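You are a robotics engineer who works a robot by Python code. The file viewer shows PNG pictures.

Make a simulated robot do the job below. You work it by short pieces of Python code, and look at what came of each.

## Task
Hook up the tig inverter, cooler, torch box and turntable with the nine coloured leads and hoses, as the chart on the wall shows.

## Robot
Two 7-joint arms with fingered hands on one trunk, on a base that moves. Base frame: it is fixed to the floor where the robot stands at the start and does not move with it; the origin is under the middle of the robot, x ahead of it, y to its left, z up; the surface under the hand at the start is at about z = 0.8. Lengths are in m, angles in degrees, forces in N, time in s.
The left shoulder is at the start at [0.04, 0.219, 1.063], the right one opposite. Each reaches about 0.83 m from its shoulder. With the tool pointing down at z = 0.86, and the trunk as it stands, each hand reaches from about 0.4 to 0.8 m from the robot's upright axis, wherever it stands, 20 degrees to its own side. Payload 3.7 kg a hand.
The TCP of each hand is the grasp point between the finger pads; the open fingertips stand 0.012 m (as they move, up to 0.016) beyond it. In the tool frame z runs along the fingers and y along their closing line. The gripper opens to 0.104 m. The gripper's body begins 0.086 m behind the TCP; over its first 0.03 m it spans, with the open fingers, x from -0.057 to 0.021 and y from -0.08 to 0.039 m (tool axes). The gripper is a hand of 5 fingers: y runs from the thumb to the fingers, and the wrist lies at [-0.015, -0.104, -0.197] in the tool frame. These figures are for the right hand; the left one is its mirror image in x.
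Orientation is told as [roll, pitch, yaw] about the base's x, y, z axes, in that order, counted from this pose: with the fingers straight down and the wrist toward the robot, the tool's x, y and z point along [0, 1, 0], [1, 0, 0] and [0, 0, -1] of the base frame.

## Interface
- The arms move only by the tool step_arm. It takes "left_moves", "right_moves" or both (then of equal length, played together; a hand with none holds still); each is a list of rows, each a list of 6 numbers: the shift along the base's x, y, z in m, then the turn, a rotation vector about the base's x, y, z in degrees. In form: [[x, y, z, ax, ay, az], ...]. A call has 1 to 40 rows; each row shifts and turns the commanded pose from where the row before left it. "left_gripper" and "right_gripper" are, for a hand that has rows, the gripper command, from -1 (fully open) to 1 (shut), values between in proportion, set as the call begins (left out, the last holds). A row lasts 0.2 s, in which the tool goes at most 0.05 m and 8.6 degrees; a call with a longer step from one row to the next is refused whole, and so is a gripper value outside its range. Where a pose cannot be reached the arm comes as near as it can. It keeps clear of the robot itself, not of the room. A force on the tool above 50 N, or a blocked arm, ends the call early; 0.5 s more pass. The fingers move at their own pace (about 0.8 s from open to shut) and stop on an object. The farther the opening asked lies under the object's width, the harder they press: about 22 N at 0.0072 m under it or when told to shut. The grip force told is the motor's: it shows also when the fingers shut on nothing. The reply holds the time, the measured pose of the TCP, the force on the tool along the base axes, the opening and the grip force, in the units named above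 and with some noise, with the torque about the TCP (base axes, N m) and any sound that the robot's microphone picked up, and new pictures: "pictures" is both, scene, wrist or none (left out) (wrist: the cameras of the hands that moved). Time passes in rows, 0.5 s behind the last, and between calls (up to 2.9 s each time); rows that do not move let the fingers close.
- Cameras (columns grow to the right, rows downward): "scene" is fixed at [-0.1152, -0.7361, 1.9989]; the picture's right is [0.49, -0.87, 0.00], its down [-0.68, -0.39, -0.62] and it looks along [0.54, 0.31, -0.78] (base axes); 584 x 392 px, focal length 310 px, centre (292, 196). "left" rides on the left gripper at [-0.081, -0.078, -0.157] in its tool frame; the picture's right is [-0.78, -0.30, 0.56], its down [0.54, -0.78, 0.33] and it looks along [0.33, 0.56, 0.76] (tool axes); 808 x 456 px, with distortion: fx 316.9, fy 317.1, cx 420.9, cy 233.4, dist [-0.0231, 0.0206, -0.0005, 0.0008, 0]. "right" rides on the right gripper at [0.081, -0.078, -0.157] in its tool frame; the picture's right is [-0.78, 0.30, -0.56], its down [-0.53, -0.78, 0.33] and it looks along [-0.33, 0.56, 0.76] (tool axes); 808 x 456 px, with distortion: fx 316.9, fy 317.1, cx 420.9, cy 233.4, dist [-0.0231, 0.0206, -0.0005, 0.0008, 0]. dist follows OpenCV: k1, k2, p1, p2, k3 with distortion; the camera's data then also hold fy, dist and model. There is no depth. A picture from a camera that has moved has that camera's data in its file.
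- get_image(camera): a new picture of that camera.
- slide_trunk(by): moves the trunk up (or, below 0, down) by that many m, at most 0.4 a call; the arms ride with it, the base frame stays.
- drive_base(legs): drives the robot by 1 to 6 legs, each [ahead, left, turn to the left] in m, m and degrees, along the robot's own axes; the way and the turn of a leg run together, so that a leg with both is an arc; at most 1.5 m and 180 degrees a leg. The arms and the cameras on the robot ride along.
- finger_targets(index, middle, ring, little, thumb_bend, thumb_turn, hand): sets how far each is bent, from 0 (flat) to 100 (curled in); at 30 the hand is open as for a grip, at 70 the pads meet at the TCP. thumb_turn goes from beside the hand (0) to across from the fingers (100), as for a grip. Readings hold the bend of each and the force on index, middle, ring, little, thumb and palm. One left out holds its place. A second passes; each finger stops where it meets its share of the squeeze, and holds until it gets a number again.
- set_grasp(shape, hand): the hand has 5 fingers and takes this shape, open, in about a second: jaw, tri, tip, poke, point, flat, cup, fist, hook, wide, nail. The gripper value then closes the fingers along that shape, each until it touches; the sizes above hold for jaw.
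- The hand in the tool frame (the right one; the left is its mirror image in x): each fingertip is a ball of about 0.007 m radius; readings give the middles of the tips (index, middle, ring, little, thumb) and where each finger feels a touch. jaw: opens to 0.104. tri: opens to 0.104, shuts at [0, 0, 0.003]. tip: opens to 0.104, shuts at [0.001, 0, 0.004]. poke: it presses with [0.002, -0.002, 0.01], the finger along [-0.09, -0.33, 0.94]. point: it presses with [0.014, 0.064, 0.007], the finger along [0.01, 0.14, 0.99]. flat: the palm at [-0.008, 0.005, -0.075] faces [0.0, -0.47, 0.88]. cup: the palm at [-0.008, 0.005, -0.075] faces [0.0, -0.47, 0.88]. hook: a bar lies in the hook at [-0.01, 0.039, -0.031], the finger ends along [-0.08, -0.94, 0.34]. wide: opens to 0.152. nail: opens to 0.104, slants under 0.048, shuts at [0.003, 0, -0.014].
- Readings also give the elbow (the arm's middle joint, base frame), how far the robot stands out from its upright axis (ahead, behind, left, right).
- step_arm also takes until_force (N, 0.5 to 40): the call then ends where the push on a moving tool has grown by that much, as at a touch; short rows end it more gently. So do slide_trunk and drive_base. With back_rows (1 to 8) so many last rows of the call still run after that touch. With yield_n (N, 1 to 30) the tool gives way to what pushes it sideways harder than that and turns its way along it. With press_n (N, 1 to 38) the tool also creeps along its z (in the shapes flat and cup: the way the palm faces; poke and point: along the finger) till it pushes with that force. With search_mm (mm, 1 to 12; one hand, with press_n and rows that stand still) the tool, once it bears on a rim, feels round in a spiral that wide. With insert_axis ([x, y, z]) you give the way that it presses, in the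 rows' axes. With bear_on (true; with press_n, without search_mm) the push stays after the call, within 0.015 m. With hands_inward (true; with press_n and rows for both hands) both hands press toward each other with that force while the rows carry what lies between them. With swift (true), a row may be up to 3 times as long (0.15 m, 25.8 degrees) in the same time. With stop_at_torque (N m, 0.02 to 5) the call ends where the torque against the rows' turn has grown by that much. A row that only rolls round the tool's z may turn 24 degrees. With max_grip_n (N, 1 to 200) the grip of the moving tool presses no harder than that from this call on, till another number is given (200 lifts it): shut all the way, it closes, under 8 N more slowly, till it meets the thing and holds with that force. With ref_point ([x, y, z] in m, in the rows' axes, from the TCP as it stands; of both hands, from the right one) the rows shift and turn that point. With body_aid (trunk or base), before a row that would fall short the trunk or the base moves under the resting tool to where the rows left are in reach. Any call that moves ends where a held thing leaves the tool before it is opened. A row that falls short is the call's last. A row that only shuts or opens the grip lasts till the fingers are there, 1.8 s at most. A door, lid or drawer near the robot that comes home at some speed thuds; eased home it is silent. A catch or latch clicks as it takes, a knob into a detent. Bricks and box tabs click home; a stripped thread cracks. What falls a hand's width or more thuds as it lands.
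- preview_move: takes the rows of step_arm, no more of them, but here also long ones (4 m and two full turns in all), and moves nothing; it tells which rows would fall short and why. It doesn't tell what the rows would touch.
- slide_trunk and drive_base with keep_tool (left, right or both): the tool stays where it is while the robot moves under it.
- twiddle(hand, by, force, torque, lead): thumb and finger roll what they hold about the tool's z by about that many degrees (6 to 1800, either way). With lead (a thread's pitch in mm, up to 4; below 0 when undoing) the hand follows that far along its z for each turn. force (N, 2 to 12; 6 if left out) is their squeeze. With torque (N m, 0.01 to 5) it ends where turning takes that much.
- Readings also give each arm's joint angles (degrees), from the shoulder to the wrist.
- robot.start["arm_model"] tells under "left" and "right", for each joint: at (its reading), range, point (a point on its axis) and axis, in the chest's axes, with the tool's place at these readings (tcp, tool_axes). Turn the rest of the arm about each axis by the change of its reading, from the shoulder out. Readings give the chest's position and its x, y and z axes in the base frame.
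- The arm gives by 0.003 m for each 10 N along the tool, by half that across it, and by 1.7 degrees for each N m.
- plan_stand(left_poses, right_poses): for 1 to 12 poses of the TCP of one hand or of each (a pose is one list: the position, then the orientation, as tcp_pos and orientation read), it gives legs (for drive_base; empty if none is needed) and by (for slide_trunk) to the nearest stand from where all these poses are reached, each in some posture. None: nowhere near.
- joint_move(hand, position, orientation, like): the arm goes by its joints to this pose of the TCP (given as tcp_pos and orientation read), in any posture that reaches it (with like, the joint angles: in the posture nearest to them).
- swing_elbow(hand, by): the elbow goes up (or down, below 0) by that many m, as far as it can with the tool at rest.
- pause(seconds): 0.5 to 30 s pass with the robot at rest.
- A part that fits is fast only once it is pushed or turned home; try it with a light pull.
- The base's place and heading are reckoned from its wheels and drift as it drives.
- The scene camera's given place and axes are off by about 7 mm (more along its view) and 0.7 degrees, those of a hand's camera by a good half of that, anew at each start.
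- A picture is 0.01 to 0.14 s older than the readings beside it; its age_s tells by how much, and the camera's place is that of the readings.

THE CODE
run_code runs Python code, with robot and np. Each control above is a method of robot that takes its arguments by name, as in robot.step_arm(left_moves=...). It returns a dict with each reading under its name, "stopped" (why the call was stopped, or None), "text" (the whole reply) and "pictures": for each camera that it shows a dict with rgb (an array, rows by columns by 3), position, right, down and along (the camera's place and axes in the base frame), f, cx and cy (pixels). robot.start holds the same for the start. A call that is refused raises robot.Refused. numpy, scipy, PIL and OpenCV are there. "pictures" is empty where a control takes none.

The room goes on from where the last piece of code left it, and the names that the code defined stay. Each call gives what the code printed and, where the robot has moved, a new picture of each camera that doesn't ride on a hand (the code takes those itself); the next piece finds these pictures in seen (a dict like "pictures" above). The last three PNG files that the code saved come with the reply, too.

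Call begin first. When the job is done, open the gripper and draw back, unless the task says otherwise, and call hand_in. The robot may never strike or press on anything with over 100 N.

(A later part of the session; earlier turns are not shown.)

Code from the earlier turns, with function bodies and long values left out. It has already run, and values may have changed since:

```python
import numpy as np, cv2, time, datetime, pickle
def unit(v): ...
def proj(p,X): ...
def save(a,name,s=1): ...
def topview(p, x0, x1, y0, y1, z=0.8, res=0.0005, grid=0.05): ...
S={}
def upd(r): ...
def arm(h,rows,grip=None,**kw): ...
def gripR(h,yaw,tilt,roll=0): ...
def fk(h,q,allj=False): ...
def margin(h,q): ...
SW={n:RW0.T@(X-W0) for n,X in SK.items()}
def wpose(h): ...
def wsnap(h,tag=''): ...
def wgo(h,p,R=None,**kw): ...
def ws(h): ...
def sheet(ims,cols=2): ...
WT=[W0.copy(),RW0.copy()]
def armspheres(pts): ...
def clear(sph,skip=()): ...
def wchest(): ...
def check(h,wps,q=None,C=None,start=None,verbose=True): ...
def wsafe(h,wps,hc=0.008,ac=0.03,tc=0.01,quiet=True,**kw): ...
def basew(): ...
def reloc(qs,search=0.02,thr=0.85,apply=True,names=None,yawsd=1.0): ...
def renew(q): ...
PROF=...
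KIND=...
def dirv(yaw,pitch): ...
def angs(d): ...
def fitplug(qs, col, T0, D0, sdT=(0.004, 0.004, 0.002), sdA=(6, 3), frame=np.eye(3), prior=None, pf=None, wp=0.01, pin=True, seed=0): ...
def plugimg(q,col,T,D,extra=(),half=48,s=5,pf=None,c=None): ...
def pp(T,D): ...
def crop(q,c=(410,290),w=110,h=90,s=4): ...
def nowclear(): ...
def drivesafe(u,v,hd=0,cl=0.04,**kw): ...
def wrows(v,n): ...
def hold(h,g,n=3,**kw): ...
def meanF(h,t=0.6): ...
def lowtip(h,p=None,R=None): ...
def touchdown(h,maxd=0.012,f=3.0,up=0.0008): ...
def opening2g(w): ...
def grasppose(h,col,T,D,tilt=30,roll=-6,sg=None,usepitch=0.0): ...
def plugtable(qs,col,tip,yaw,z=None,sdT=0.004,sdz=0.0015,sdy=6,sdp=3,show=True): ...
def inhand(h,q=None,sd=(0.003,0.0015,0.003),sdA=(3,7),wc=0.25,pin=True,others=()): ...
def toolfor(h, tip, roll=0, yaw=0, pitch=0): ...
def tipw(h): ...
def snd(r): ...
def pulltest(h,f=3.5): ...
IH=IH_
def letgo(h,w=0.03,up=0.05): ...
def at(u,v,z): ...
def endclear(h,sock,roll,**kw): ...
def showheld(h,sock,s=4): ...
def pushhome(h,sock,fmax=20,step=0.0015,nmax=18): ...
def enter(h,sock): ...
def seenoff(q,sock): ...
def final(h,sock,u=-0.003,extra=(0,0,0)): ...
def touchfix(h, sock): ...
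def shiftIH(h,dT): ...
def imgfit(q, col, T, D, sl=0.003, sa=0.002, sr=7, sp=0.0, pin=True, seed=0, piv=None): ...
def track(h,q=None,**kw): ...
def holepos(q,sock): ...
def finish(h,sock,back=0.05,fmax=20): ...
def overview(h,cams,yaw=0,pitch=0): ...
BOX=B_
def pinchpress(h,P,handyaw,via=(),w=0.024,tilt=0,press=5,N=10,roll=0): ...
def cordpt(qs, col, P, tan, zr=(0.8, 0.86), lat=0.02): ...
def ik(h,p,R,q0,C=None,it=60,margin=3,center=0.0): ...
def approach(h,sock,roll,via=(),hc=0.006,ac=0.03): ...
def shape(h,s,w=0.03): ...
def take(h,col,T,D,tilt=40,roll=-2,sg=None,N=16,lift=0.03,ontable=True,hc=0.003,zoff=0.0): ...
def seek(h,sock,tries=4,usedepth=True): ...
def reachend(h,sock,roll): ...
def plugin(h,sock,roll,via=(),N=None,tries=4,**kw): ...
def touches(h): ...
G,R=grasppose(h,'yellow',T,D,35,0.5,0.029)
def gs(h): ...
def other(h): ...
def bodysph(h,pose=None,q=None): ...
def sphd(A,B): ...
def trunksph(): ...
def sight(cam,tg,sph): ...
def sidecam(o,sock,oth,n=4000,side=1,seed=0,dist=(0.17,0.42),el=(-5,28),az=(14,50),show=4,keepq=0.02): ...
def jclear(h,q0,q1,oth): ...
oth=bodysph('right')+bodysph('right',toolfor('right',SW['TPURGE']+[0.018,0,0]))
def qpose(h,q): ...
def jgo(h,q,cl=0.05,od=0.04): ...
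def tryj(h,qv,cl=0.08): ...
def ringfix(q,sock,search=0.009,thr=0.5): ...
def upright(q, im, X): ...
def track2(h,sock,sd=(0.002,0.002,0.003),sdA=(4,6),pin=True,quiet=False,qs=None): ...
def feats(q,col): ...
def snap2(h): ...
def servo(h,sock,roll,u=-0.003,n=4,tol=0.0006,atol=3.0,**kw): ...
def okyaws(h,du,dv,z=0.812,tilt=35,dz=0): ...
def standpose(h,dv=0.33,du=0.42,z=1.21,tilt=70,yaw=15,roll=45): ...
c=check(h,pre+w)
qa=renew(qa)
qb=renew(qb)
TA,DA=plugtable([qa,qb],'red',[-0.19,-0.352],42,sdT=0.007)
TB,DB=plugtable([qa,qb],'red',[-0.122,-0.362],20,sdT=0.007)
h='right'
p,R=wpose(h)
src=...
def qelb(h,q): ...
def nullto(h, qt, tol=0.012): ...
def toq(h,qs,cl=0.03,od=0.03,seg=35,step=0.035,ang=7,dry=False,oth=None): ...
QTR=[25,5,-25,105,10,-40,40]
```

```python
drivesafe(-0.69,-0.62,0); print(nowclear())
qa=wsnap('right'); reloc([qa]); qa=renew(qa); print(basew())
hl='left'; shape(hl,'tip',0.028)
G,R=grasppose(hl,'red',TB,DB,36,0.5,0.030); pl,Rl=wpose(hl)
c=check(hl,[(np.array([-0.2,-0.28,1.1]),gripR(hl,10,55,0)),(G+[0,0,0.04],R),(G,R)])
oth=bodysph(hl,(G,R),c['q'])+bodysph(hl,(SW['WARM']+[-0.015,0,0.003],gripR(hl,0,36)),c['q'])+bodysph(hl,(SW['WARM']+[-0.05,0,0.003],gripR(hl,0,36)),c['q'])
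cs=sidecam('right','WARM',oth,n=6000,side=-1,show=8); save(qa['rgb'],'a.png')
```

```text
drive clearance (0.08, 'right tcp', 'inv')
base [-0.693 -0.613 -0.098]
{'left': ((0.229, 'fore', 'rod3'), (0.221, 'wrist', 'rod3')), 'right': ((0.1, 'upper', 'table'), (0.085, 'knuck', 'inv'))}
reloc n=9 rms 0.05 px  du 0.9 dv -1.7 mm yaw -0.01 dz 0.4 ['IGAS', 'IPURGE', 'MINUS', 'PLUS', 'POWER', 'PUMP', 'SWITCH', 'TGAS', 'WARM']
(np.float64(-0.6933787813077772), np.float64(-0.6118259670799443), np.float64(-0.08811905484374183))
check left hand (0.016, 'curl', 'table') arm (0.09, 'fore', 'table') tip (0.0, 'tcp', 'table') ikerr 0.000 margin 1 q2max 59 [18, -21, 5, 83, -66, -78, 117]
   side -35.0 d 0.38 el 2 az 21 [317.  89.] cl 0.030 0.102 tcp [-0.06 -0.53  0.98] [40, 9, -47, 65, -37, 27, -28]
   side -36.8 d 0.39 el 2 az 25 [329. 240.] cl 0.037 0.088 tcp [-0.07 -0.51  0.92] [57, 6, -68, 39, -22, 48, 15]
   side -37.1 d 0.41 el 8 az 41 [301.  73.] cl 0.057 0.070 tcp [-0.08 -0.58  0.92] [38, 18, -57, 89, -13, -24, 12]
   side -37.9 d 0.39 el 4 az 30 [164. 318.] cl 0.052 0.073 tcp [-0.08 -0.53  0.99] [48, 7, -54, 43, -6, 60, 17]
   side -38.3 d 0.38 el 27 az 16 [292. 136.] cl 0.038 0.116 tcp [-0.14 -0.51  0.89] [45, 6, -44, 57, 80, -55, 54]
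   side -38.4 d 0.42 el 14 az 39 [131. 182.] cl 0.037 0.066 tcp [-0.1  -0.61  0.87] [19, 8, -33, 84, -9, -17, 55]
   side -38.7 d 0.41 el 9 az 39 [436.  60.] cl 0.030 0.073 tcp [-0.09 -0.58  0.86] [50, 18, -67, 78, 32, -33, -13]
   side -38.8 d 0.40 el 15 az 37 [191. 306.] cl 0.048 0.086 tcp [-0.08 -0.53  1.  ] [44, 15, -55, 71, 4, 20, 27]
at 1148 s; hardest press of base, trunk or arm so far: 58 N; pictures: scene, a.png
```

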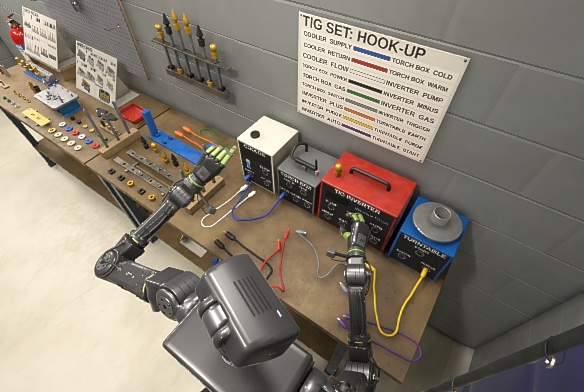

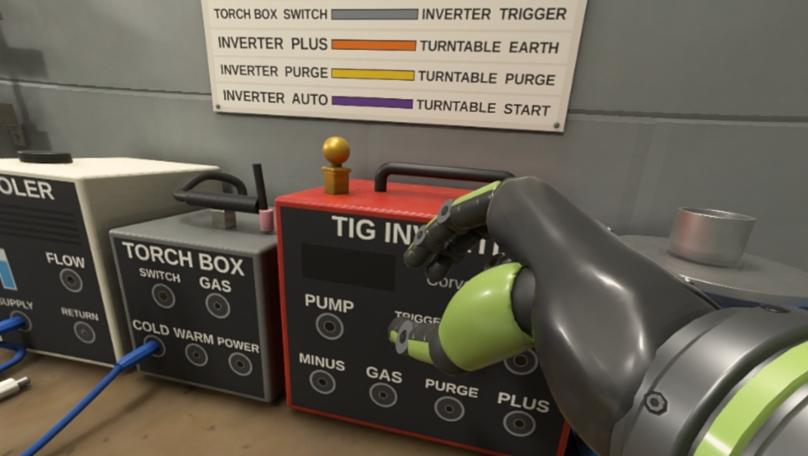

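```python
src='''
def bestq(h,p,R,also=(),oth=None,show=3,n=14):
    C=wchest(); qn=np.array(S[h+'_joint angles']); rng=np.random.default_rng(1); out=[]; tr=trunksph()
    seeds=[qn]+[np.array([25,a,b,80,c,-40,d],float) for a,b,c,d in[(10,-10,0,60),(25,-30,0,60),(40,-40,20,60),(20,-60,30,0),(25,0,-40,100),(30,-40,60,-30),(15,-25,-30,100)]]
    seeds+=[np.array([rng.uniform(0,70),rng.uniform(0,60),rng.uniform(-80,20),80,rng.uniform(-90,90),rng.uniform(-70,40),rng.uniform(-100,130)]) for k in range(n-8)]
    for k,q0 in enumerate(seeds):
        q,e,pts=ik(h,p,R,q0,C,center=0.5*(k%2),it=50)
        if e>0.001 or any(np.abs(q-o[1]).max()<7 for o in out): continue
        m=margin(h,q); ca=clear(armspheres(pts))[0]; q2=q[1]; qq=q; do=sphd(armspheres(pts),oth) if oth else 1; dt=sphd(armspheres(pts)[4:],tr); q4=q[3]
        for p1,R1 in also:
            qq,e1,pts1=ik(h,p1,R1,qq,C,it=40,margin=1); e=max(e,e1); m=min(m,margin(h,qq)); ca=min(ca,clear(armspheres(pts1))[0]); q2=max(q2,qq[1]); q4=min(q4,qq[3])
            dt=min(dt,sphd(armspheres(pts1)[4:],tr))
            if oth: do=min(do,sphd(armspheres(pts1),oth))
        if e>0.002 or q2>78: continue
        out.append((min(m,28)+250*min(ca,0.09)+200*min(do,0.06)+200*min(dt,0.04)-0.04*np.abs(q-qn).max()-0.03*abs(q[2]+20),q,m,ca,do,dt))
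    out.sort(key=lambda o:-o[0])
    for o in out[:show]: print('   q',np.round(o[1]).astype(int).tolist(),'margin %.0f arm %.3f other %.3f trunk %.3f'%o[2:])
    if not out: raise RuntimeError('no posture')
    return out[0][1]
def reach(h,p,R,also=(),q=None,oth=None,cl=0.03,od=0.025):
    # free-air move to a pose in a good posture; lifts the way where it has to
    oth=oth or bodysph(other(h)); q=bestq(h,p,R,also,oth,show=1) if q is None else np.array(q,float); q0=np.array(S[h+'_joint angles']); C=wchest()
    p0,R0_=qpose(h,q0); e0=min(jclear(h,q0,q0,oth)[0][0],jclear(h,q,q,oth)[0][0]); cl=min(cl,e0-0.004); best=None
    od=min(od,jclear(h,q0,q0,oth)[1]-0.004,jclear(h,q,q,oth)[1]-0.004); sg=1 if h=='left' else -1
    for d in [None,(0,0,0.05),(-0.05,0,0.05),(-0.05,0,0.12),(-0.08,0.08*sg,0.08),(-0.08,-0.08*sg,0.1),(-0.1,0,0.2),(-0.05,0,0.3)]:
      for mode in (0,1):
        if d is None: qs=[q]
        elif mode==0:
            qm=(q0+q)/2; pm,Rm=qpose(h,qm); qm,e,_=ik(h,pm+d,Rm,qm,C); qs=[qm,q]
            if e>0.002: continue
        else:
            qa,e1,_=ik(h,p0+d,R0_,q0,C); qb,e2,_=ik(h,p+d,R,q,C); qs=[qa,qb,q]
            if max(e1,e2)>0.002: continue
        if max(x[1] for x in qs)>82 or min(margin(h,x) for x in qs)<4: continue
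        rs=[jclear(h,a,b,oth) for a,b in zip([q0]+qs,qs)]
        if min(r[0][0] for r in rs)>=cl and min(r[1] for r in rs)>=od: best=qs; break
      if best is not None: break
    if best is None: raise RuntimeError('no way found')
    toq(h,best,cl=cl,od=od,oth=oth); wgo(h,p,R,step=0.02)
'''
open('lib16.py','a').write(src); exec(src)
c=cs[0]; reach('right',c[1],c[2],q=c[3])
ins=[(SW['WARM']+[-0.05,0,0.003],gripR(hl,0,36)),(SW['WARM']+[-0.012,0,0.003],gripR(hl,0,36))]
ql=bestq(hl,G+[0,0,0.04],R,[(G,R)]+ins,bodysph('right'))
reach(hl,G+[0,0,0.04],R,q=ql); print(nowclear())
qa,qb=snap2(hl); save(sheet([qa['rgb'],qb['rgb']],2),'a.png')
```

```text
toq (0.063, 'tcp', 'inv') 0.34 [-0.09 -0.58  1.08]
toq (0.022, 'tcp', 'inv') 0.342 [-0.06 -0.53  0.98]
right w [-0.0553 -0.531   0.9795] F [-0.4 -0.  -1.2] T [-0.01, 0.0, 0.01] open 0.0286 ff [0.0, 0.1, 0.0, 0.0, 0.0, 0.0] q [39, 8, -44, 65, -44, 28, -24] elb [-0.442 -0.866  0.97 ]
   q [81, 25, -116, 89, -132, 98, 12] margin 17 arm 0.097 other 0.056 trunk 0.139
   q [27, 9, -32, 89, -30, -108, 134] margin 7 arm 0.086 other 0.058 trunk 0.038
   q [24, 3, -23, 89, -39, -104, 127] margin 11 arm 0.082 other 0.057 trunk 0.016
toq (0.219, 'wrist', 'rod3') 0.341 [-0.3  -0.28  1.38]
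toq (0.078, 'tcp', 'table') 0.072 [-0.23 -0.44  0.95]
toq (0.021, 'tcp', 'table') 0.042 [-0.15 -0.36  0.85]
left w [-0.1502 -0.3647  0.8503] F [-0.6  0.2 -0.2] T [0.02, 0.01, 0.01] open 0.028 ff [0.1, 0.0, 0.0, 0.1, 0.0, 0.1] q [80, 26, -116, 89, -132, 98, 12] elb [-0.363 -0.273  1.152]
{'left': ((0.155, 'fore', 'table'), (0.057, 'curl', 'table')), 'right': ((0.102, 'fore', 'table'), (0.036, 'cam', 'table'))}
at 1176 s; hardest press of base, trunk or arm so far: 58 N; pictures: scene, a.png
```

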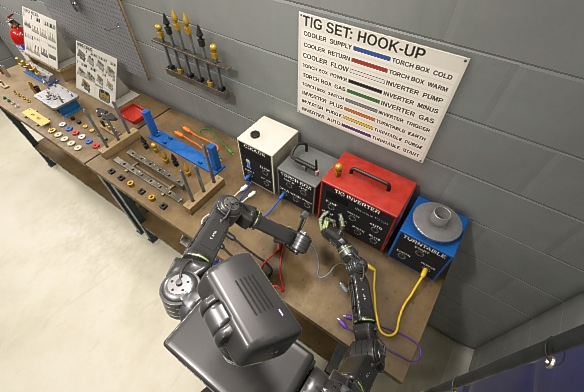

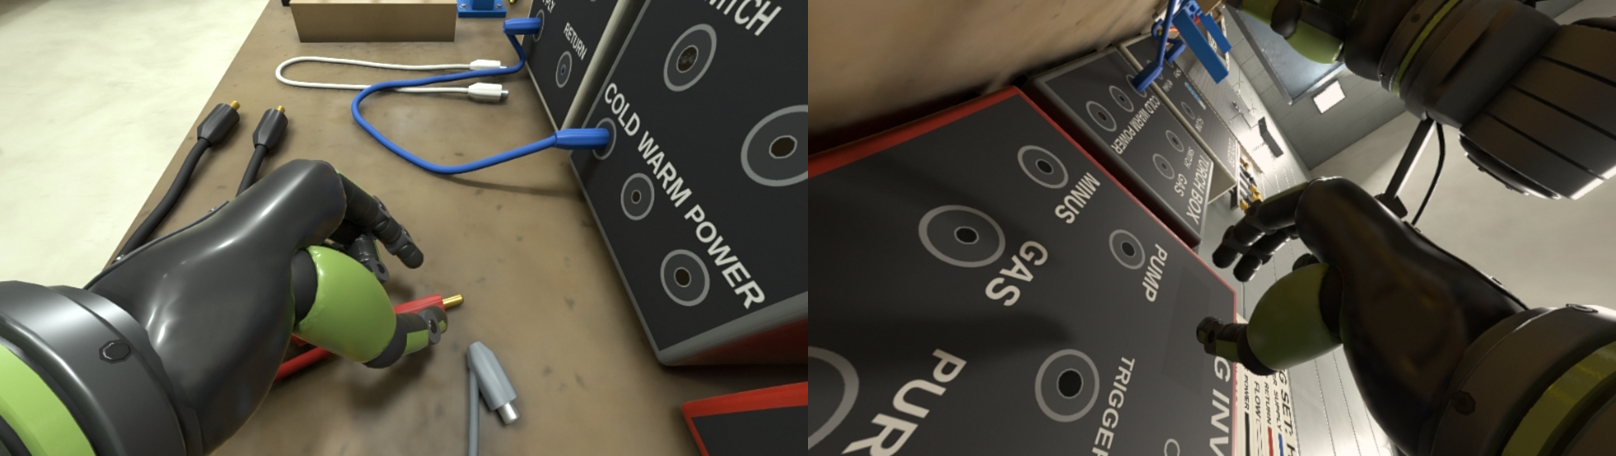

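```python
src='''
def take2(h,col,T,D,tilt=36,roll=0.5,sg=0.030,N=16,lift=0.012,wo=0.012,ontable=True,refit=True,views=()):
    pf=PROF[KIND[col]]; dia=2*pf[2]; ims=[]
    if abs(S[h+'_opening']-(dia+wo))>0.002: hold(h,opening2g(dia+wo),2)
    if refit:
        qh=wsnap(h); T,D,s=fitplug([qh]+list(views),col,T,D,sdT=(0.003,0.003,0.0004 if ontable and not views else 0.002),sdA=(4,1.5 if ontable else 5)); print('refit',pp(T,D),'%.2f'%s); ims.append(plugimg(qh,col,T,D,half=48,s=4))
        if s<0.3: raise RuntimeError('plug not seen')
    G,R=grasppose(h,col,T,D,tilt,roll,sg); low=lowtip(h,G,R)[[0,2]].min(); zc=(T-D*sg)[2]
    ground=zc<0.8105 and ontable
    G[2]+=(0.8085 if ground else max(zc-0.0065,0.8035))-low
    wsafe(h,[(G+[0,0,0.015],R),(G,R)],step=0.008,tc=-1,hc=0.003)
    if ground:
        touchdown(h,0.011,f=2.5,up=0)
        if lowtip(h)[[0,2]].min()>0.8065: raise RuntimeError('touched something high')
    qa=wsnap(h); T1,D1,s=fitplug([qa],col,T,D,sdT=(0.002,0.002,0.0004),sdA=(3,1)); p,R=wpose(h); tp=np.array(S[h+'_fingertips'])[[0,4]]@R.T+p
    n=unit(np.cross([0,0,1],D1)); e=float((T1-tp.mean(0))@n-((T1-tp.mean(0))@D1)*(D1@n)); print('   centring %.1f mm, s %.1f, fit %.2f'%(e*1e3,(T1-tp.mean(0))@D1*1e3,s)); ims.append(plugimg(qa,col,T1,D1,half=48,s=4))
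    if s>0.3: T,D=T1,D1
    if s>0.3 and 0.001<abs(e)<0.005: arm(h,wrows(n*e/2+[0,0,0.0003],2)+wrows([0,0,-0.0006],1))
    hold(h,opening2g(dia+0.004),3)
    if ground:
        for k in range(4):
            arm(h,wrows([0,0,-0.001],1)+[[0]*6]*2)
            if S[h+'_mean force'][2]>2.6: break
    hold(h,1,4,max_grip_n=N); gs(h); p,R=wpose(h); IH[h]=dict(col=col,T=R.T@(T-p),D=R.T@D)
    if lift:
        arm(h,wrows([0,0,lift/4],4)+[[0]*6]*2); gs(h)
        q,T2,D2=inhand(h,sdA=(6,9)); ims.append(plugimg(q,col,T2,D2,half=48,s=4))
    return ims
'''
open('lib16.py','a').write(src); exec(src)
ims=take2('left','red',TB,DB,tilt=37); save(sheet(ims,3),'a.png')
```

```text
refit tip [-0.1179 -0.3556  0.8086] yaw 15.7 pitch 0.3 0.35
STOPPED: stopped in row 9 (left hand): the force on the tool changed by as much as was asked; the commanded pose now lies on the row's line, as far along as the tool got
touch True tips low [0.8031 0.8393 0.805 ]
   centring 0.6 mm, s 30.7, fit 0.82
STOPPED: stopped in row 3 (left hand): the held thing left the tool; the commanded pose is now the measured one
STOPPED: stopped in row 1 (left hand): the held thing left the tool; the commanded pose is now the measured one
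  open 0.0066 motor 15.4 ff [16.4, 0.0, 0.0, 0.0, 14.1, 0.0] tips [[-2.0, 9.2, 3.9], [1.0, -11.1, 2.5]] touch [(0, [1.2, -3.8, 0.9]), (4, [-0.1, 3.3, 2.4])]
STOPPED: stopped in row 6 (left hand): the held thing left the tool; the commanded pose is now the measured one
  open 0.0000 motor 6.0 ff [0.0, 0.0, 0.1, 0.0, 0.0, 0.0] tips [[-1.3, 6.1, 5.1], [0.4, -6.9, 3.0]] touch [(0, [0.5, -0.7, -0.3]), (4, [0.5, -0.9, 1.9])]
inhand [-0.0151 -0.0036  0.0289] tilt 41.4 skew -1.3 moved mm [ 5.9 -3.7  5. ] score 0.31 gaps [12.  43.4 10.8] s [26.7 70.9 30.3] | world tip [-0.1194 -0.3592  0.8127] yaw 14.7 pitch -4.5
at 1187 s; hardest press of base, trunk or arm so far: 58 N; pictures: scene, a.png
```

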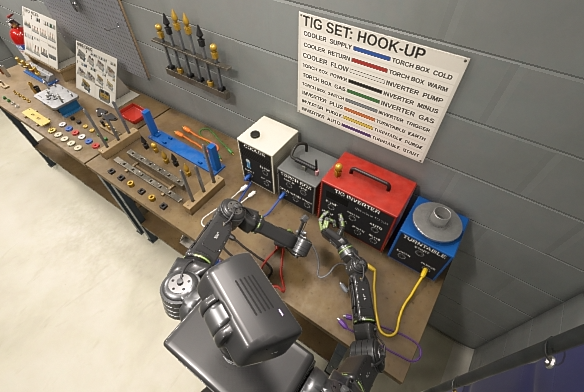

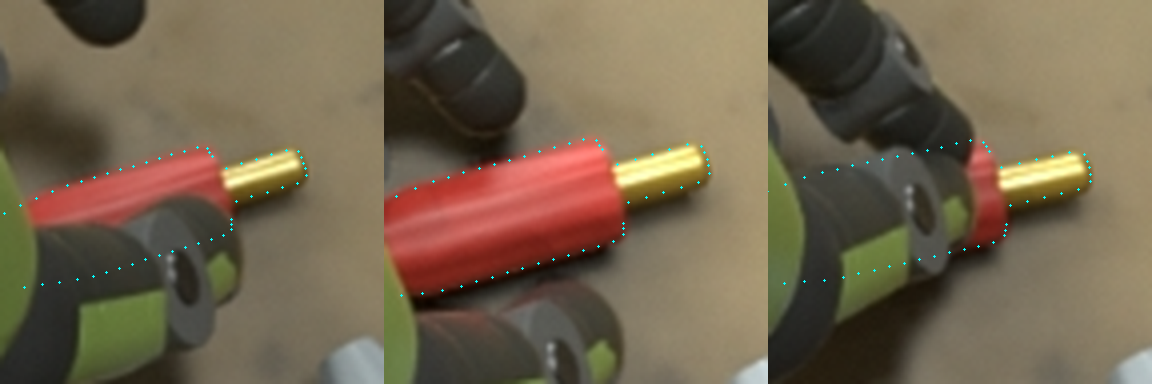

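```python
src='''
def tipgap(h):
    t=np.array(S[h+'_fingertips']); return float(np.linalg.norm(t[0]-t[4]))
def pressdown(h,f=4.0,nmax=6):
    for k in range(nmax):
        r=arm(h,wrows([0,0,-0.001],1)+[[0]*6]*2); F=meanF(h,0.5)[2] if r.get('stopped') else S[h+'_mean force'][2]
        if F>f: break
    print('   pressed %.1f N'%F,S[h+'_finger forces'],lowtip(h)[[0,2]])
def take2(h,col,T,D,tilt=36,roll=0.5,sg=0.030,N=16,lift=0.012,wo=0.012,ontable=True,refit=True,views=(),press=4.0):
    pf=PROF[KIND[col]]; dia=2*pf[2]; ims=[]
    if abs(S[h+'_opening']-(dia+wo))>0.002: hold(h,opening2g(dia+wo),2)
    if refit:
        qh=wsnap(h); T1,D1,s=fitplug([qh]+list(views),col,T,D,sdT=(0.003,0.003,0.0004 if ontable and not views else 0.002),sdA=(4,1.5 if ontable else 5)); print('refit',pp(T1,D1),'%.2f'%s); ims.append(plugimg(qh,col,T1,D1,half=48,s=4))
        if s>0.25: T,D=T1,D1
    G,R=grasppose(h,col,T,D,tilt,roll,sg); low=lowtip(h,G,R)[[0,2]].min(); zc=(T-D*sg)[2]
    ground=zc<0.8105 and ontable
    G[2]+=(0.807 if ground else max(zc-0.0065,0.8055))-low
    wsafe(h,[(G+[0,0,0.015],R),(G,R)],step=0.008,tc=-1,hc=0.003,until_force=4)
    qa=wsnap(h); T1,D1,s=fitplug([qa],col,T,D,sdT=(0.002,0.002,0.0004),sdA=(3,1)); p,R=wpose(h); tp=np.array(S[h+'_fingertips'])[[0,4]]@R.T+p
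    n=unit(np.cross([0,0,1],D1)); e=float((T1-tp.mean(0))@n); print('   centring %.1f mm, s %.1f, fit %.2f'%(e*1e3,(T1-tp.mean(0))@D1*1e3,s)); ims.append(plugimg(qa,col,T1,D1,half=48,s=4))
    if s<0.3 or abs(e)>0.006: save(sheet(ims,3),'a.png'); raise RuntimeError('plug not between the fingers')
    T,D=T1,D1
    arm(h,wrows(n*e/2,2)+[[0]*6],grip=opening2g(dia+0.005))
    if ground: touchdown(h,0.009,f=2.5,up=0); pressdown(h,press)
    hold(h,1,4,max_grip_n=N); gs(h); p,R=wpose(h); IH[h]=dict(col=col,T=R.T@(T-p),D=R.T@D); print('   gap %.1f mm'%(tipgap(h)*1e3),'F',S[h+'_mean force'])
    if tipgap(h)<dia+0.0068: ims.append(plugimg(wsnap(h),col,T,D,half=48,s=4)); print('   POOR PINCH'); return False,ims
    if lift:
        arm(h,wrows([0,0,lift/4],4)+[[0]*6]*2); gs(h)
        q,T2,D2=inhand(h,sdA=(6,9)); ims.append(plugimg(q,col,T2,D2,half=48,s=4))
    return tipgap(h)>dia+0.0068,ims
'''
open('lib16.py','a').write(src); exec(src)
h='left'; p,R=wpose(h); wgo(h,p+[0,0,0.015],R,step=0.008,grip=opening2g(0.028))
ok,ims=take2('left','red',TB,DB,tilt=37); save(sheet(ims,3),'a.png'); print(ok)
```

```text
refit tip [-0.1183 -0.3575  0.8083] yaw 12.6 pitch -0.2 0.33
   centring 0.9 mm, s 30.2, fit 0.81
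STOPPED: stopped in row 7 (left hand): the force on the tool changed by as much as was asked; the commanded pose now lies on the row's line, as far along as the tool got
touch True tips low [0.8042 0.8398 0.8059]
   pressed 5.6 N [0.0, 0.0, 1.7, 4.4, 0.0, 0.1] [0.8025 0.8041]
  open 0.0099 motor 16.0 ff [14.5, 0.1, 1.0, 1.1, 14.8, 0.1] tips [[-2.9, 11.4, 4.1], [-3.5, -13.2, 2.7]] touch [(0, [0.2, -4.8, 0.8]), (4, [-0.6, 4.6, 0.2])]
   gap 24.6 mm F [0.09, 0.25, 4.13]
  open 0.0101 motor 7.1 ff [7.0, 0.1, 0.2, 0.0, 6.9, 0.0] tips [[-0.8, 11.6, 4.2], [-2.4, -13.8, 2.7]] touch [(0, [-0.2, -5.3, -0.4]), (4, [0.2, 5.2, 0.1])]
inhand [-0.0245  0.0005  0.0231] tilt 35.1 skew 3.5 moved mm [-1.2  0.2  1. ] score 0.51 gaps [13.1 49.1 13.1] s [29.6 73.7 30.6] | world tip [-0.1174 -0.3551  0.8188] yaw 15.9 pitch 1.7
True
at 1201 s; hardest press of base, trunk or arm so far: 58 N; pictures: scene, a.png
```

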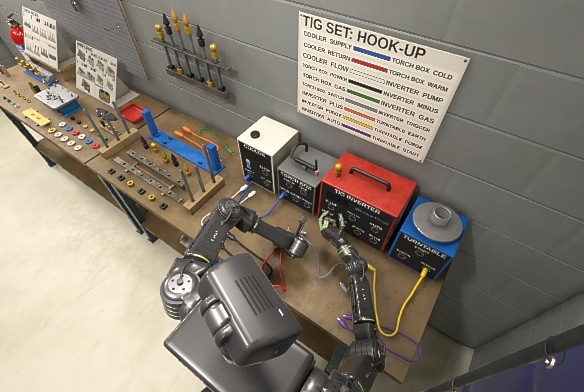

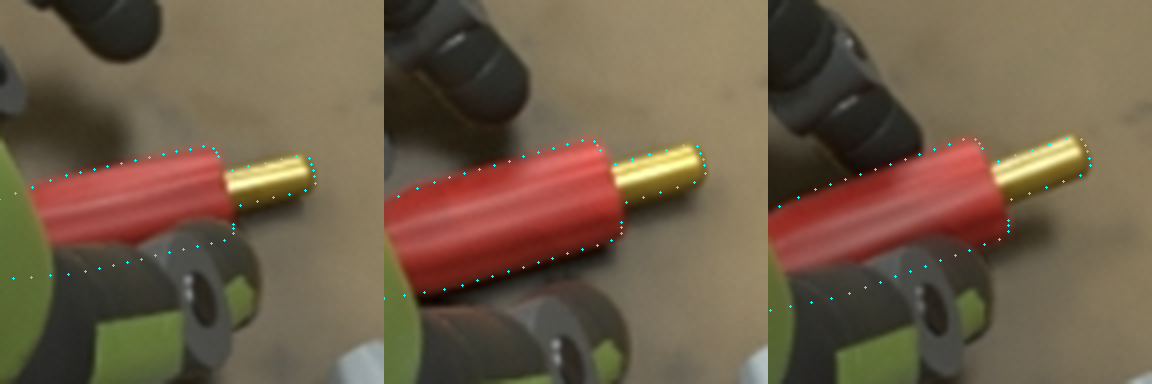

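```python
src='''
def servo(h,sock,roll,u=-0.003,n=4,tol=0.0007,atol=3.0,**kw):
    for k in range(n+1):
        t=track2(h,sock,**kw); e=t['e']-[u,0,0]; ya,pi=angs(t['D']); ang=max(abs(ya),abs(pi))
        if t['s']<0.25 or np.linalg.norm(e)>0.03: save(t['im'],'a.png'); raise RuntimeError('lost the plug')
        if (np.linalg.norm(e[1:])<tol and abs(e[0])<0.002 and ang<atol) or k==n: break
        if ang>atol*0.8:
            tp,tR=toolfor(h,SW[sock]+[u,0,0],roll=roll); wgo(h,tp,tR,step=0.004,ang=3)
        else: arm(h,wrows(-e/2*(1 if np.linalg.norm(e)>0.002 else 0.7),2))
    return t
def goto(h,sock,roll,via=(),u=-0.02,hc=0.006,ac=0.03,od=0.015):
    w=list(via)+[toolfor(h,SW[sock]+[u,0,0],roll=roll)]; pf=PROF[KIND[IH[h]['col']]]; we=toolfor(h,SW[sock]+[pf[0]+0.008,0,0],roll=roll)
    c=check(h,w+[we],verbose=False); oth=bodysph(other(h)); d=min(sphd(bodysph(h,x,c['q']),oth) for x in w+[we])
    print('   end posture',np.round(c['q']).astype(int).tolist(),'err %.3f margin %d'%(c['err'],c['margin']),'clear',endclear(h,sock,roll),c['arm'],'other %.3f'%d)
    if c['err']>0.002 or c['q'][3]<20 or d<od: raise RuntimeError('end out of reach or too near the other arm')
    wsafe(h,w,step=0.012,ang=4,hc=hc,ac=ac)
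    t=track2(h,sock,sd=(0.003,0.003,0.004),sdA=(6,9)); print('   end clearance',endclear(h,sock,roll)); return t
def poke(h,sock,e=None,depth=0.007,fmax=6.5):
    # from 3 mm off the hole, in; True where the pin went in
    lp=PROF[KIND[IH[h]['col']]][0]; depth=min(depth,lp-0.004); out=[]
    if e is not None: arm(h,wrows([0.001,-0.5*e[1],-0.5*e[2]],1))
    n=0
    for k in range(9):
        r=arm(h,wrows([0.0015,0,0],1)+[[0]*6]*2); snd(r); F=np.array(S[h+'_mean force'])@WT[1]; n+=1
        out.append((round(float(tipw(h)[0]*1e3),1),round(float(F[0]),1)))
        if F[0]<-fmax or tipw(h)[0]>depth+0.001: break
    I0=dict(IH[h]); t=track2(h,sock,pin=False,sd=(0.003,0.0015,0.0015),sdA=(3,3)); print('   poke',out)
    if t['e'][0]>0.0025: return True,t
    IH[h]=I0; arm(h,wrows([-0.0015,0,0],n)); return False,t
def plug2(h,sock,roll=0,tries=3,fmax=22,fin=True):
    ims=[]
    t=servo(h,sock,roll,u=-0.008,n=1,tol=0.0015)
    if endclear(h,sock,roll)[0]<0.002: raise RuntimeError('no room at the end: %s'%(endclear(h,sock,roll),))
    for k in range(tries):
        t=servo(h,sock,roll); ims.append(t['im']); ok,t=poke(h,sock,t['e']); ims.append(t['im'])
        if ok: break
    if ok and fin:
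        ok,im=finish(h,sock,fmax=fmax); qa,qb=snap2(h); X=SW[sock]+[-0.025,0,0]
        ims.append(np.vstack([crop(qa,proj(qa,X),64,64,3),upright(qb,crop(qb,proj(qb,X),48,48,4),X)]))
    save(sheet(ims[-5:],min(5,len(ims))),'a.png'); return ok
'''
open('lib16.py','a').write(src); exec(src)
h='left'
via=[toolfor(h,[-0.10,-0.375,0.87],yaw=12),toolfor(h,[-0.05,-0.34,0.87],yaw=6)]
t=goto(h,'WARM',0,via); save(t['im'],'a.png')
```

```text
end posture [83, 26, -118, 62, -136, 67, -20] err 0.000 margin 18 clear (0.025, 'knuck', 'torch') (0.098, 'fore', 'torch') other 0.038
  off mm [-22.2  -2.5   6.5] yaw -2.6 pitch 14.0 fit 0.59 moved 7.4 rings 0.88 0.87 (2.4 1.8 mm) tilt 21
   end clearance (0.004, 'cam', 'torchtop')
at 1206 s; hardest press of base, trunk or arm so far: 58 N; pictures: scene, a.png
```

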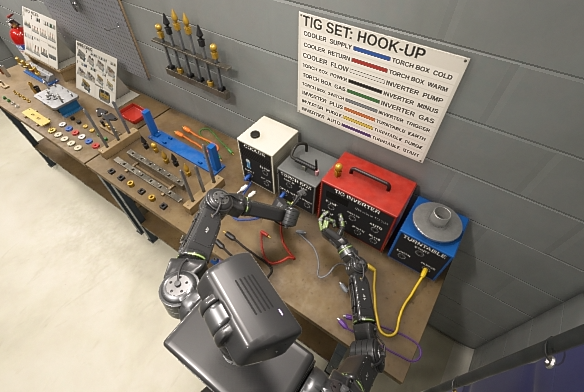

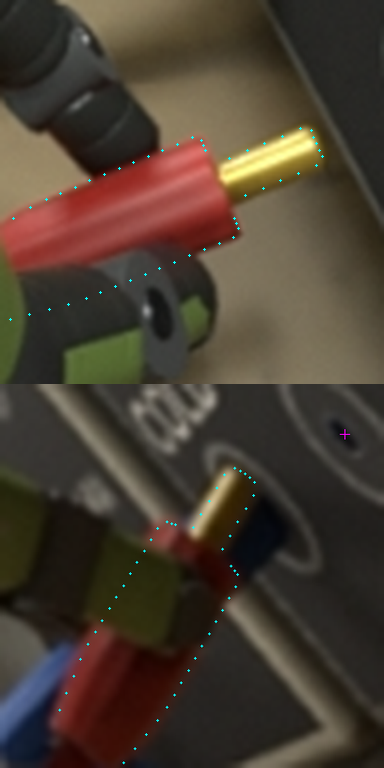

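```python
h='left'
ok=plug2(h,'WARM',0,fin=False); print(ok); gs(h); print(endclear(h,'WARM',0), nowclear())
```

```text
off mm [-21.5  -0.    6.9] yaw 1.9 pitch 15.2 fit 0.62 moved 2.4 rings 0.88 0.87 (2.4 1.9 mm) tilt 20
  off mm [-7.  -1.2  5.7] yaw -2.8 pitch 10.3 fit 0.61 moved 6.4 rings 0.00 0.80 (0.0 1.8 mm) tilt 10
Traceback (most recent call last):
  File "code154", line 2, in <module>
    ok=plug2(h,'WARM',0,fin=False); print(ok); gs(h); print(endclear(h,'WARM',0), nowclear())
RuntimeError: no room at the end: (-0.015, 'cam', 'torchtop')
at 1212 s; hardest press of base, trunk or arm so far: 58 N; pictures: scene
```

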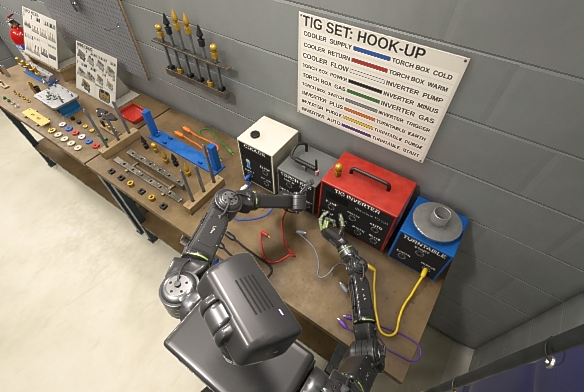

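```python
h='left'
hold(h,1,2,max_grip_n=22); gs(h)
p,R=wpose(h); R1=gripR(h,0,36); c0=SW['WARM']+[-0.042,0,0]-R1@[0,0,0.003]
wsafe(h,[(c0+[-0.005,0,0.03],R1),(c0+[0,0,0.085],R1)],step=0.01,ang=4,hc=0.006)
wsafe(h,[(c0+[-0.003,0,0],R1)],step=0.01,hc=0.006)
I=IH[h]; p,R=wpose(h); tp=np.array(S[h+'_fingertips']); m=(tp[0]+tp[4])/2; I['D']=R.T@dirv(0,12); I['T']=m+I['D']*0.030
ims=[]
for k in range(3):
    t=track2(h,'WARM',sd=(0.002,0.002,0.003),sdA=(5,12)); ims.append(t['im']); upd(robot.pause(seconds=1.5))
gs(h); save(sheet(ims,3),'a.png')
```

```text
open 0.0094 motor 9.6 ff [9.1, 0.1, 0.0, 0.0, 9.4, 0.0] tips [[-0.9, 12.0, 3.7], [-0.6, -13.9, 3.0]] touch [(0, [-0.4, -4.7, 0.1]), (4, [0.8, 6.5, 0.5])]
  off mm [-21.   -1.2  14.8] yaw 0.8 pitch 34.6 fit 0.69 moved 8.3 rings 0.93 0.87 (1.5 1.8 mm) tilt 2
  off mm [-20.9  -1.   14.8] yaw 1.1 pitch 34.5 fit 0.70 moved 0.2 rings 0.93 0.87 (1.5 1.8 mm) tilt 2
  off mm [-20.9  -0.7  14.9] yaw 1.8 pitch 34.6 fit 0.70 moved 0.4 rings 0.93 0.87 (1.6 1.8 mm) tilt 2
  open 0.0083 motor 10.2 ff [9.4, 0.0, 0.0, 0.0, 9.4, 0.0] tips [[-0.9, 12.0, 3.7], [-1.7, -13.3, 3.6]] touch [(0, [0.4, -4.3, 0.3]), (4, [2.3, 5.1, -0.8])]
at 1227 s; hardest press of base, trunk or arm so far: 58 N; pictures: scene, a.png
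```

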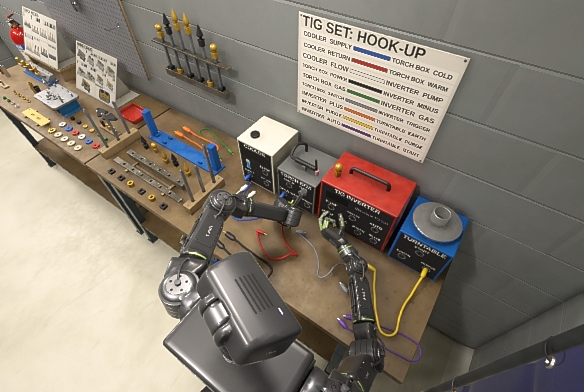

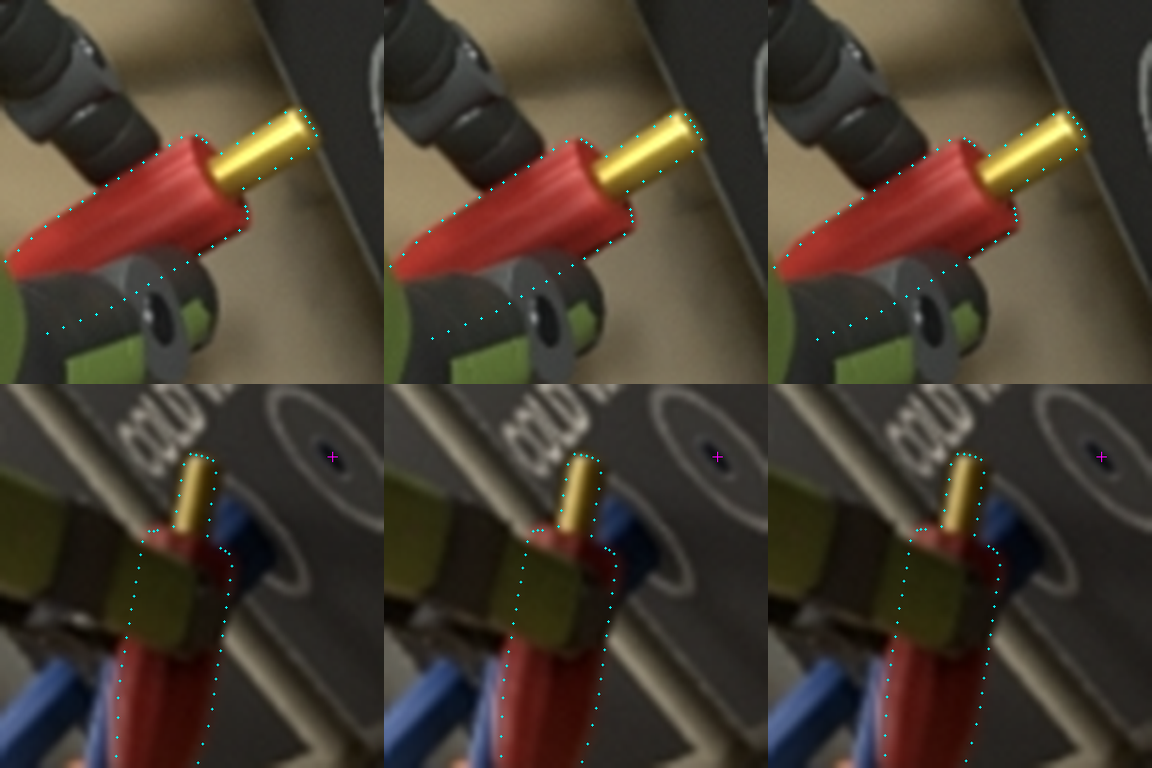

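```python
src='''
def setdown(h,xy=None,R=None,w=None):
    p,R0_=wpose(h); R=R0_ if R is None else R; xy=p[:2] if xy is None else np.array(xy); I=IH[h]; pf=PROF[KIND[I['col']]]
    G=np.r_[xy,0.85]; G[2]+=0.8095+pf[2]-0.008-lowtip(h,G,R)[[0,2]].min()
    wsafe(h,[(np.r_[xy,max(G[2]+0.02,min(p[2],G[2]+0.04))],R),(G,R)],step=0.006,tc=-1,hc=0.002)
    touchdown(h,0.012,f=2.0,up=0); p,R=wpose(h); tp=np.array(S[h+'_fingertips']); m=(tp[0]+tp[4])/2; s=(I['T']-m)@I['D']
    D=dirv(angs(R@I['D'])[0],0); T=p+R@m+D*s; T[2]=0.8+pf[2]
    hold(h,opening2g(w or 2*pf[2]+0.012),3); wgo(h,p+[0,0,0.016],R,step=0.008); return T,D
'''
open('lib16.py','a').write(src); exec(src)
h='left'; p,R=wpose(h)
T,D=setdown(h,[p[0]-0.008,p[1]-0.01]); q=wsnap(h); T,D=plugtable([q],'red',T[:2],angs(D)[0],sdz=0.0004,sdp=1.5)
save(sheet([q['rgb'],plugimg(q,'red',T,D,half=56,s=4)],2),'a.png')
```

```text
STOPPED: stopped in row 7 (left hand): the force on the tool changed by as much as was asked; the commanded pose now lies on the row's line, as far along as the tool got
touch True tips low [0.806  0.852  0.8065]
red tip [-0.0179 -0.2998  0.8083] yaw 21.9 pitch 0.3 score 0.75
at 1235 s; hardest press of base, trunk or arm so far: 58 N; pictures: scene, a.png
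```

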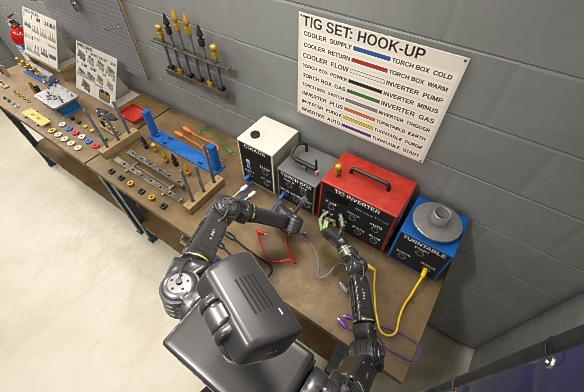

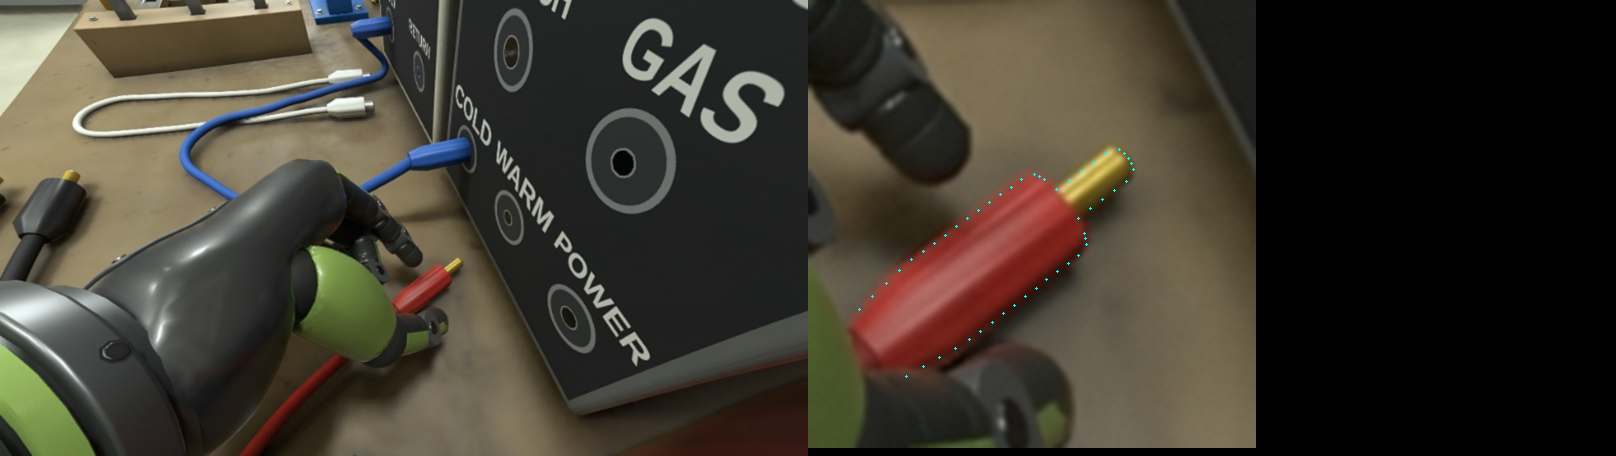

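```python
h='left'
ok,ims=take2(h,'red',T,D,tilt=37,sg=0.035,N=22,refit=False,lift=0.008); print(ok)
if ok:
    t=goto(h,'WARM',0,u=-0.012); save(sheet(ims+[t['im'][:384],t['im'][384:]],4),'a.png'); gs(h)
```

```text
centring 1.0 mm, s 34.5, fit 0.74
STOPPED: stopped in row 1 (left hand): the held thing left the tool; the commanded pose is now the measured one
touch True tips low [0.8062 0.842  0.8067]
   pressed 2.5 N [0.6, 0.0, 0.0, 0.0, 2.3, 0.2] [0.8024 0.8035]
  open 0.0091 motor 22.3 ff [20.7, 0.1, 0.0, 0.1, 23.3, 0.0] tips [[-0.7, 11.1, 3.5], [-0.8, -13.4, 2.6]] touch [(0, [-0.4, -3.2, 0.3]), (4, [0.6, 4.0, 1.0])]
   gap 24.5 mm F [-0.39, -0.31, 3.14]
  open 0.0116 motor 9.7 ff [10.0, 0.1, 0.0, 0.1, 9.9, 0.1] tips [[-1.5, 13.3, 4.3], [-0.1, -13.2, 3.2]] touch [(0, [0.7, -4.9, -1.8]), (4, [-0.2, 6.0, -0.7])]
inhand [-0.0285  0.0003  0.0256] tilt 36.7 skew 0.5 moved mm [ 0.8 -0.3  0.1] score 0.61 gaps [13.4 46.1 13.2] s [34.2 80.7 36.3] | world tip [-0.0171 -0.2992  0.8146] yaw 22.0 pitch -0.2
True
   end posture [81, 25, -117, 63, -138, 70, -15] err 0.000 margin 23 clear (0.03, 'thumb', 'torch') (0.101, 'fore', 'torch') other 0.049
  off mm [-14.3   3.1   4.4] yaw 4.3 pitch 5.3 fit 0.70 moved 4.9 rings 0.89 0.87 (1.9 1.8 mm) tilt 31
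   end clearance (0.025, 'knuck', 'torch')
  open 0.0106 motor 9.9 ff [8.9, 0.0, 0.0, 0.0, 8.8, 0.1] tips [[-0.1, 13.1, 4.2], [-1.5, -13.1, 3.1]] touch [(0, [-0.8, -4.8, -0.3]), (4, [0.3, 5.1, 1.1])]
at 1250 s; hardest press of base, trunk or arm so far: 58 N; pictures: scene, a.png
```

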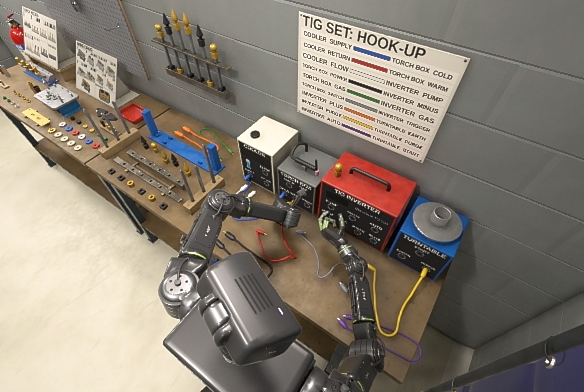

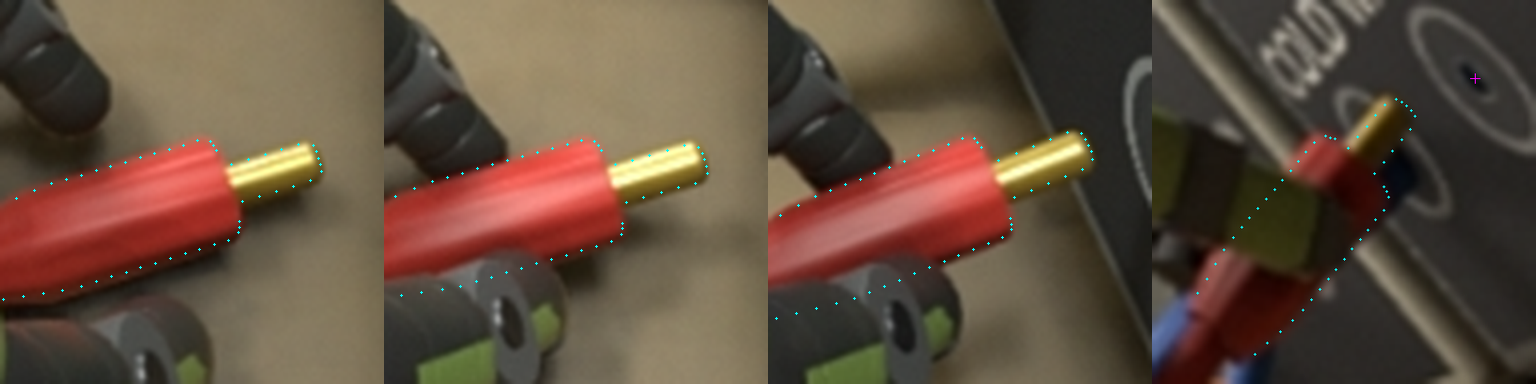

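```python
ok=plug2('left','WARM',0); print(ok)
```

```text
off mm [-14.3   3.5   4.2] yaw 5.0 pitch 5.0 fit 0.71 moved 0.5 rings 0.89 0.87 (1.9 1.9 mm) tilt 32
  off mm [-8.8 -1.1  0.8] yaw -1.8 pitch 1.8 fit 0.67 moved 1.4 rings 0.87 0.86 (2.1 1.8 mm) tilt 30
  off mm [-8.8 -0.9  0.6] yaw -1.4 pitch 1.6 fit 0.67 moved 0.2 rings 0.87 0.86 (2.0 1.8 mm) tilt 30
  off mm [-1.5 -2.4  2.8] yaw -1.2 pitch 2.7 fit 0.55 moved 2.9 rings 0.00 0.58 (0.0 1.9 mm) tilt 29
  off mm [-4.3  2.7  5. ] yaw -1.8 pitch 10.3 fit 0.64 moved 4.0 rings 0.71 0.66 (1.8 1.9 mm) tilt 19
  off mm [-0.2  1.2  0.1] yaw 4.5 pitch 2.3 fit 0.58 moved 2.3 rings 0.00 0.53 (0.0 1.8 mm) tilt 16
  off mm [-3.   0.9  1.9] yaw -1.0 pitch 2.4 fit 0.58 moved 0.8 rings 0.00 0.60 (0.0 1.9 mm) tilt 14
  off mm [ 0.6 -0.1  6. ] yaw -5.9 pitch 12.0 fit 0.74 moved 8.1 rings 0.00 0.00 (0.0 0.0 mm) tilt 4
   poke [(-0.2, -0.1), (1.4, -0.0), (1.7, -0.4), (1.9, -2.1), (3.2, -4.3), (3.9, -7.1)]
  off mm [-3.7  3.4  6.8] yaw 5.1 pitch 11.3 fit 0.59 moved 8.0 rings 0.00 0.69 (0.0 2.2 mm) tilt 5
  off mm [-2.5 -0.   3. ] yaw 1.8 pitch 4.7 fit 0.34 moved 2.8 rings 0.00 0.00 (0.0 0.0 mm) tilt 0
  off mm [-3.  -3.1  4.2] yaw -6.2 pitch 5.7 fit 0.32 moved 4.8 rings 0.00 0.00 (0.0 0.0 mm) tilt -6
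  off mm [-1.5 -2.3  4.3] yaw -3.6 pitch 7.0 fit 0.35 moved 3.2 rings 0.00 0.00 (0.0 0.0 mm) tilt -11
  off mm [-7.6 -2.5  3.7] yaw -2.4 pitch 5.6 fit 0.38 moved 2.5 rings 0.00 0.59 (0.0 2.3 mm) tilt -10
  off mm [-7.2 -0.7  4.7] yaw -3.6 pitch 7.0 fit 0.42 moved 0.5 rings 0.00 0.75 (0.0 1.9 mm) tilt -12
   poke [(-6.7, 0.1), (-6.7, 0.1), (-7.2, 0.1), (-7.2, 0.1), (-7.2, 0.4), (-7.8, 0.4), (-7.8, -0.2), (-6.3, -0.3), (-6.5, -0.3)]
  off mm [-22.   -0.5   3.6] yaw -3.1 pitch 6.3 fit 0.42 moved 0.7 rings 0.00 0.82 (0.0 1.7 mm) tilt -11
  off mm [-15.3  -0.2   3.7] yaw -3.3 pitch 6.8 fit 0.38 moved 1.2 rings 0.00 0.82 (0.0 1.8 mm) tilt -13
  off mm [-14.9  -0.2   3. ] yaw -3.0 pitch 5.9 fit 0.35 moved 1.3 rings 0.00 0.82 (0.0 1.8 mm) tilt -13
  off mm [-15.2  -0.2   3.8] yaw -4.6 pitch 7.7 fit 0.35 moved 0.9 rings 0.00 0.82 (0.0 1.8 mm) tilt -14
  off mm [-15.9   0.8   2.9] yaw -2.4 pitch 6.1 fit 0.39 moved 1.5 rings 0.00 0.82 (0.0 1.8 mm) tilt -13
  off mm [-14.6   0.8   4.2] yaw -3.6 pitch 8.1 fit 0.37 moved 1.0 rings 0.00 0.82 (0.0 1.8 mm) tilt -15
   poke [(-16.6, 0.0), (-16.6, 0.0), (-16.6, 0.5), (-16.6, 0.5), (-16.6, 0.4), (-16.6, 0.4), (-16.1, 0.4), (-15.5, 0.1), (-15.6, 0.1)]
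False
at 1300 s; hardest press of base, trunk or arm so far: 58 N; pictures: scene, a.png
```

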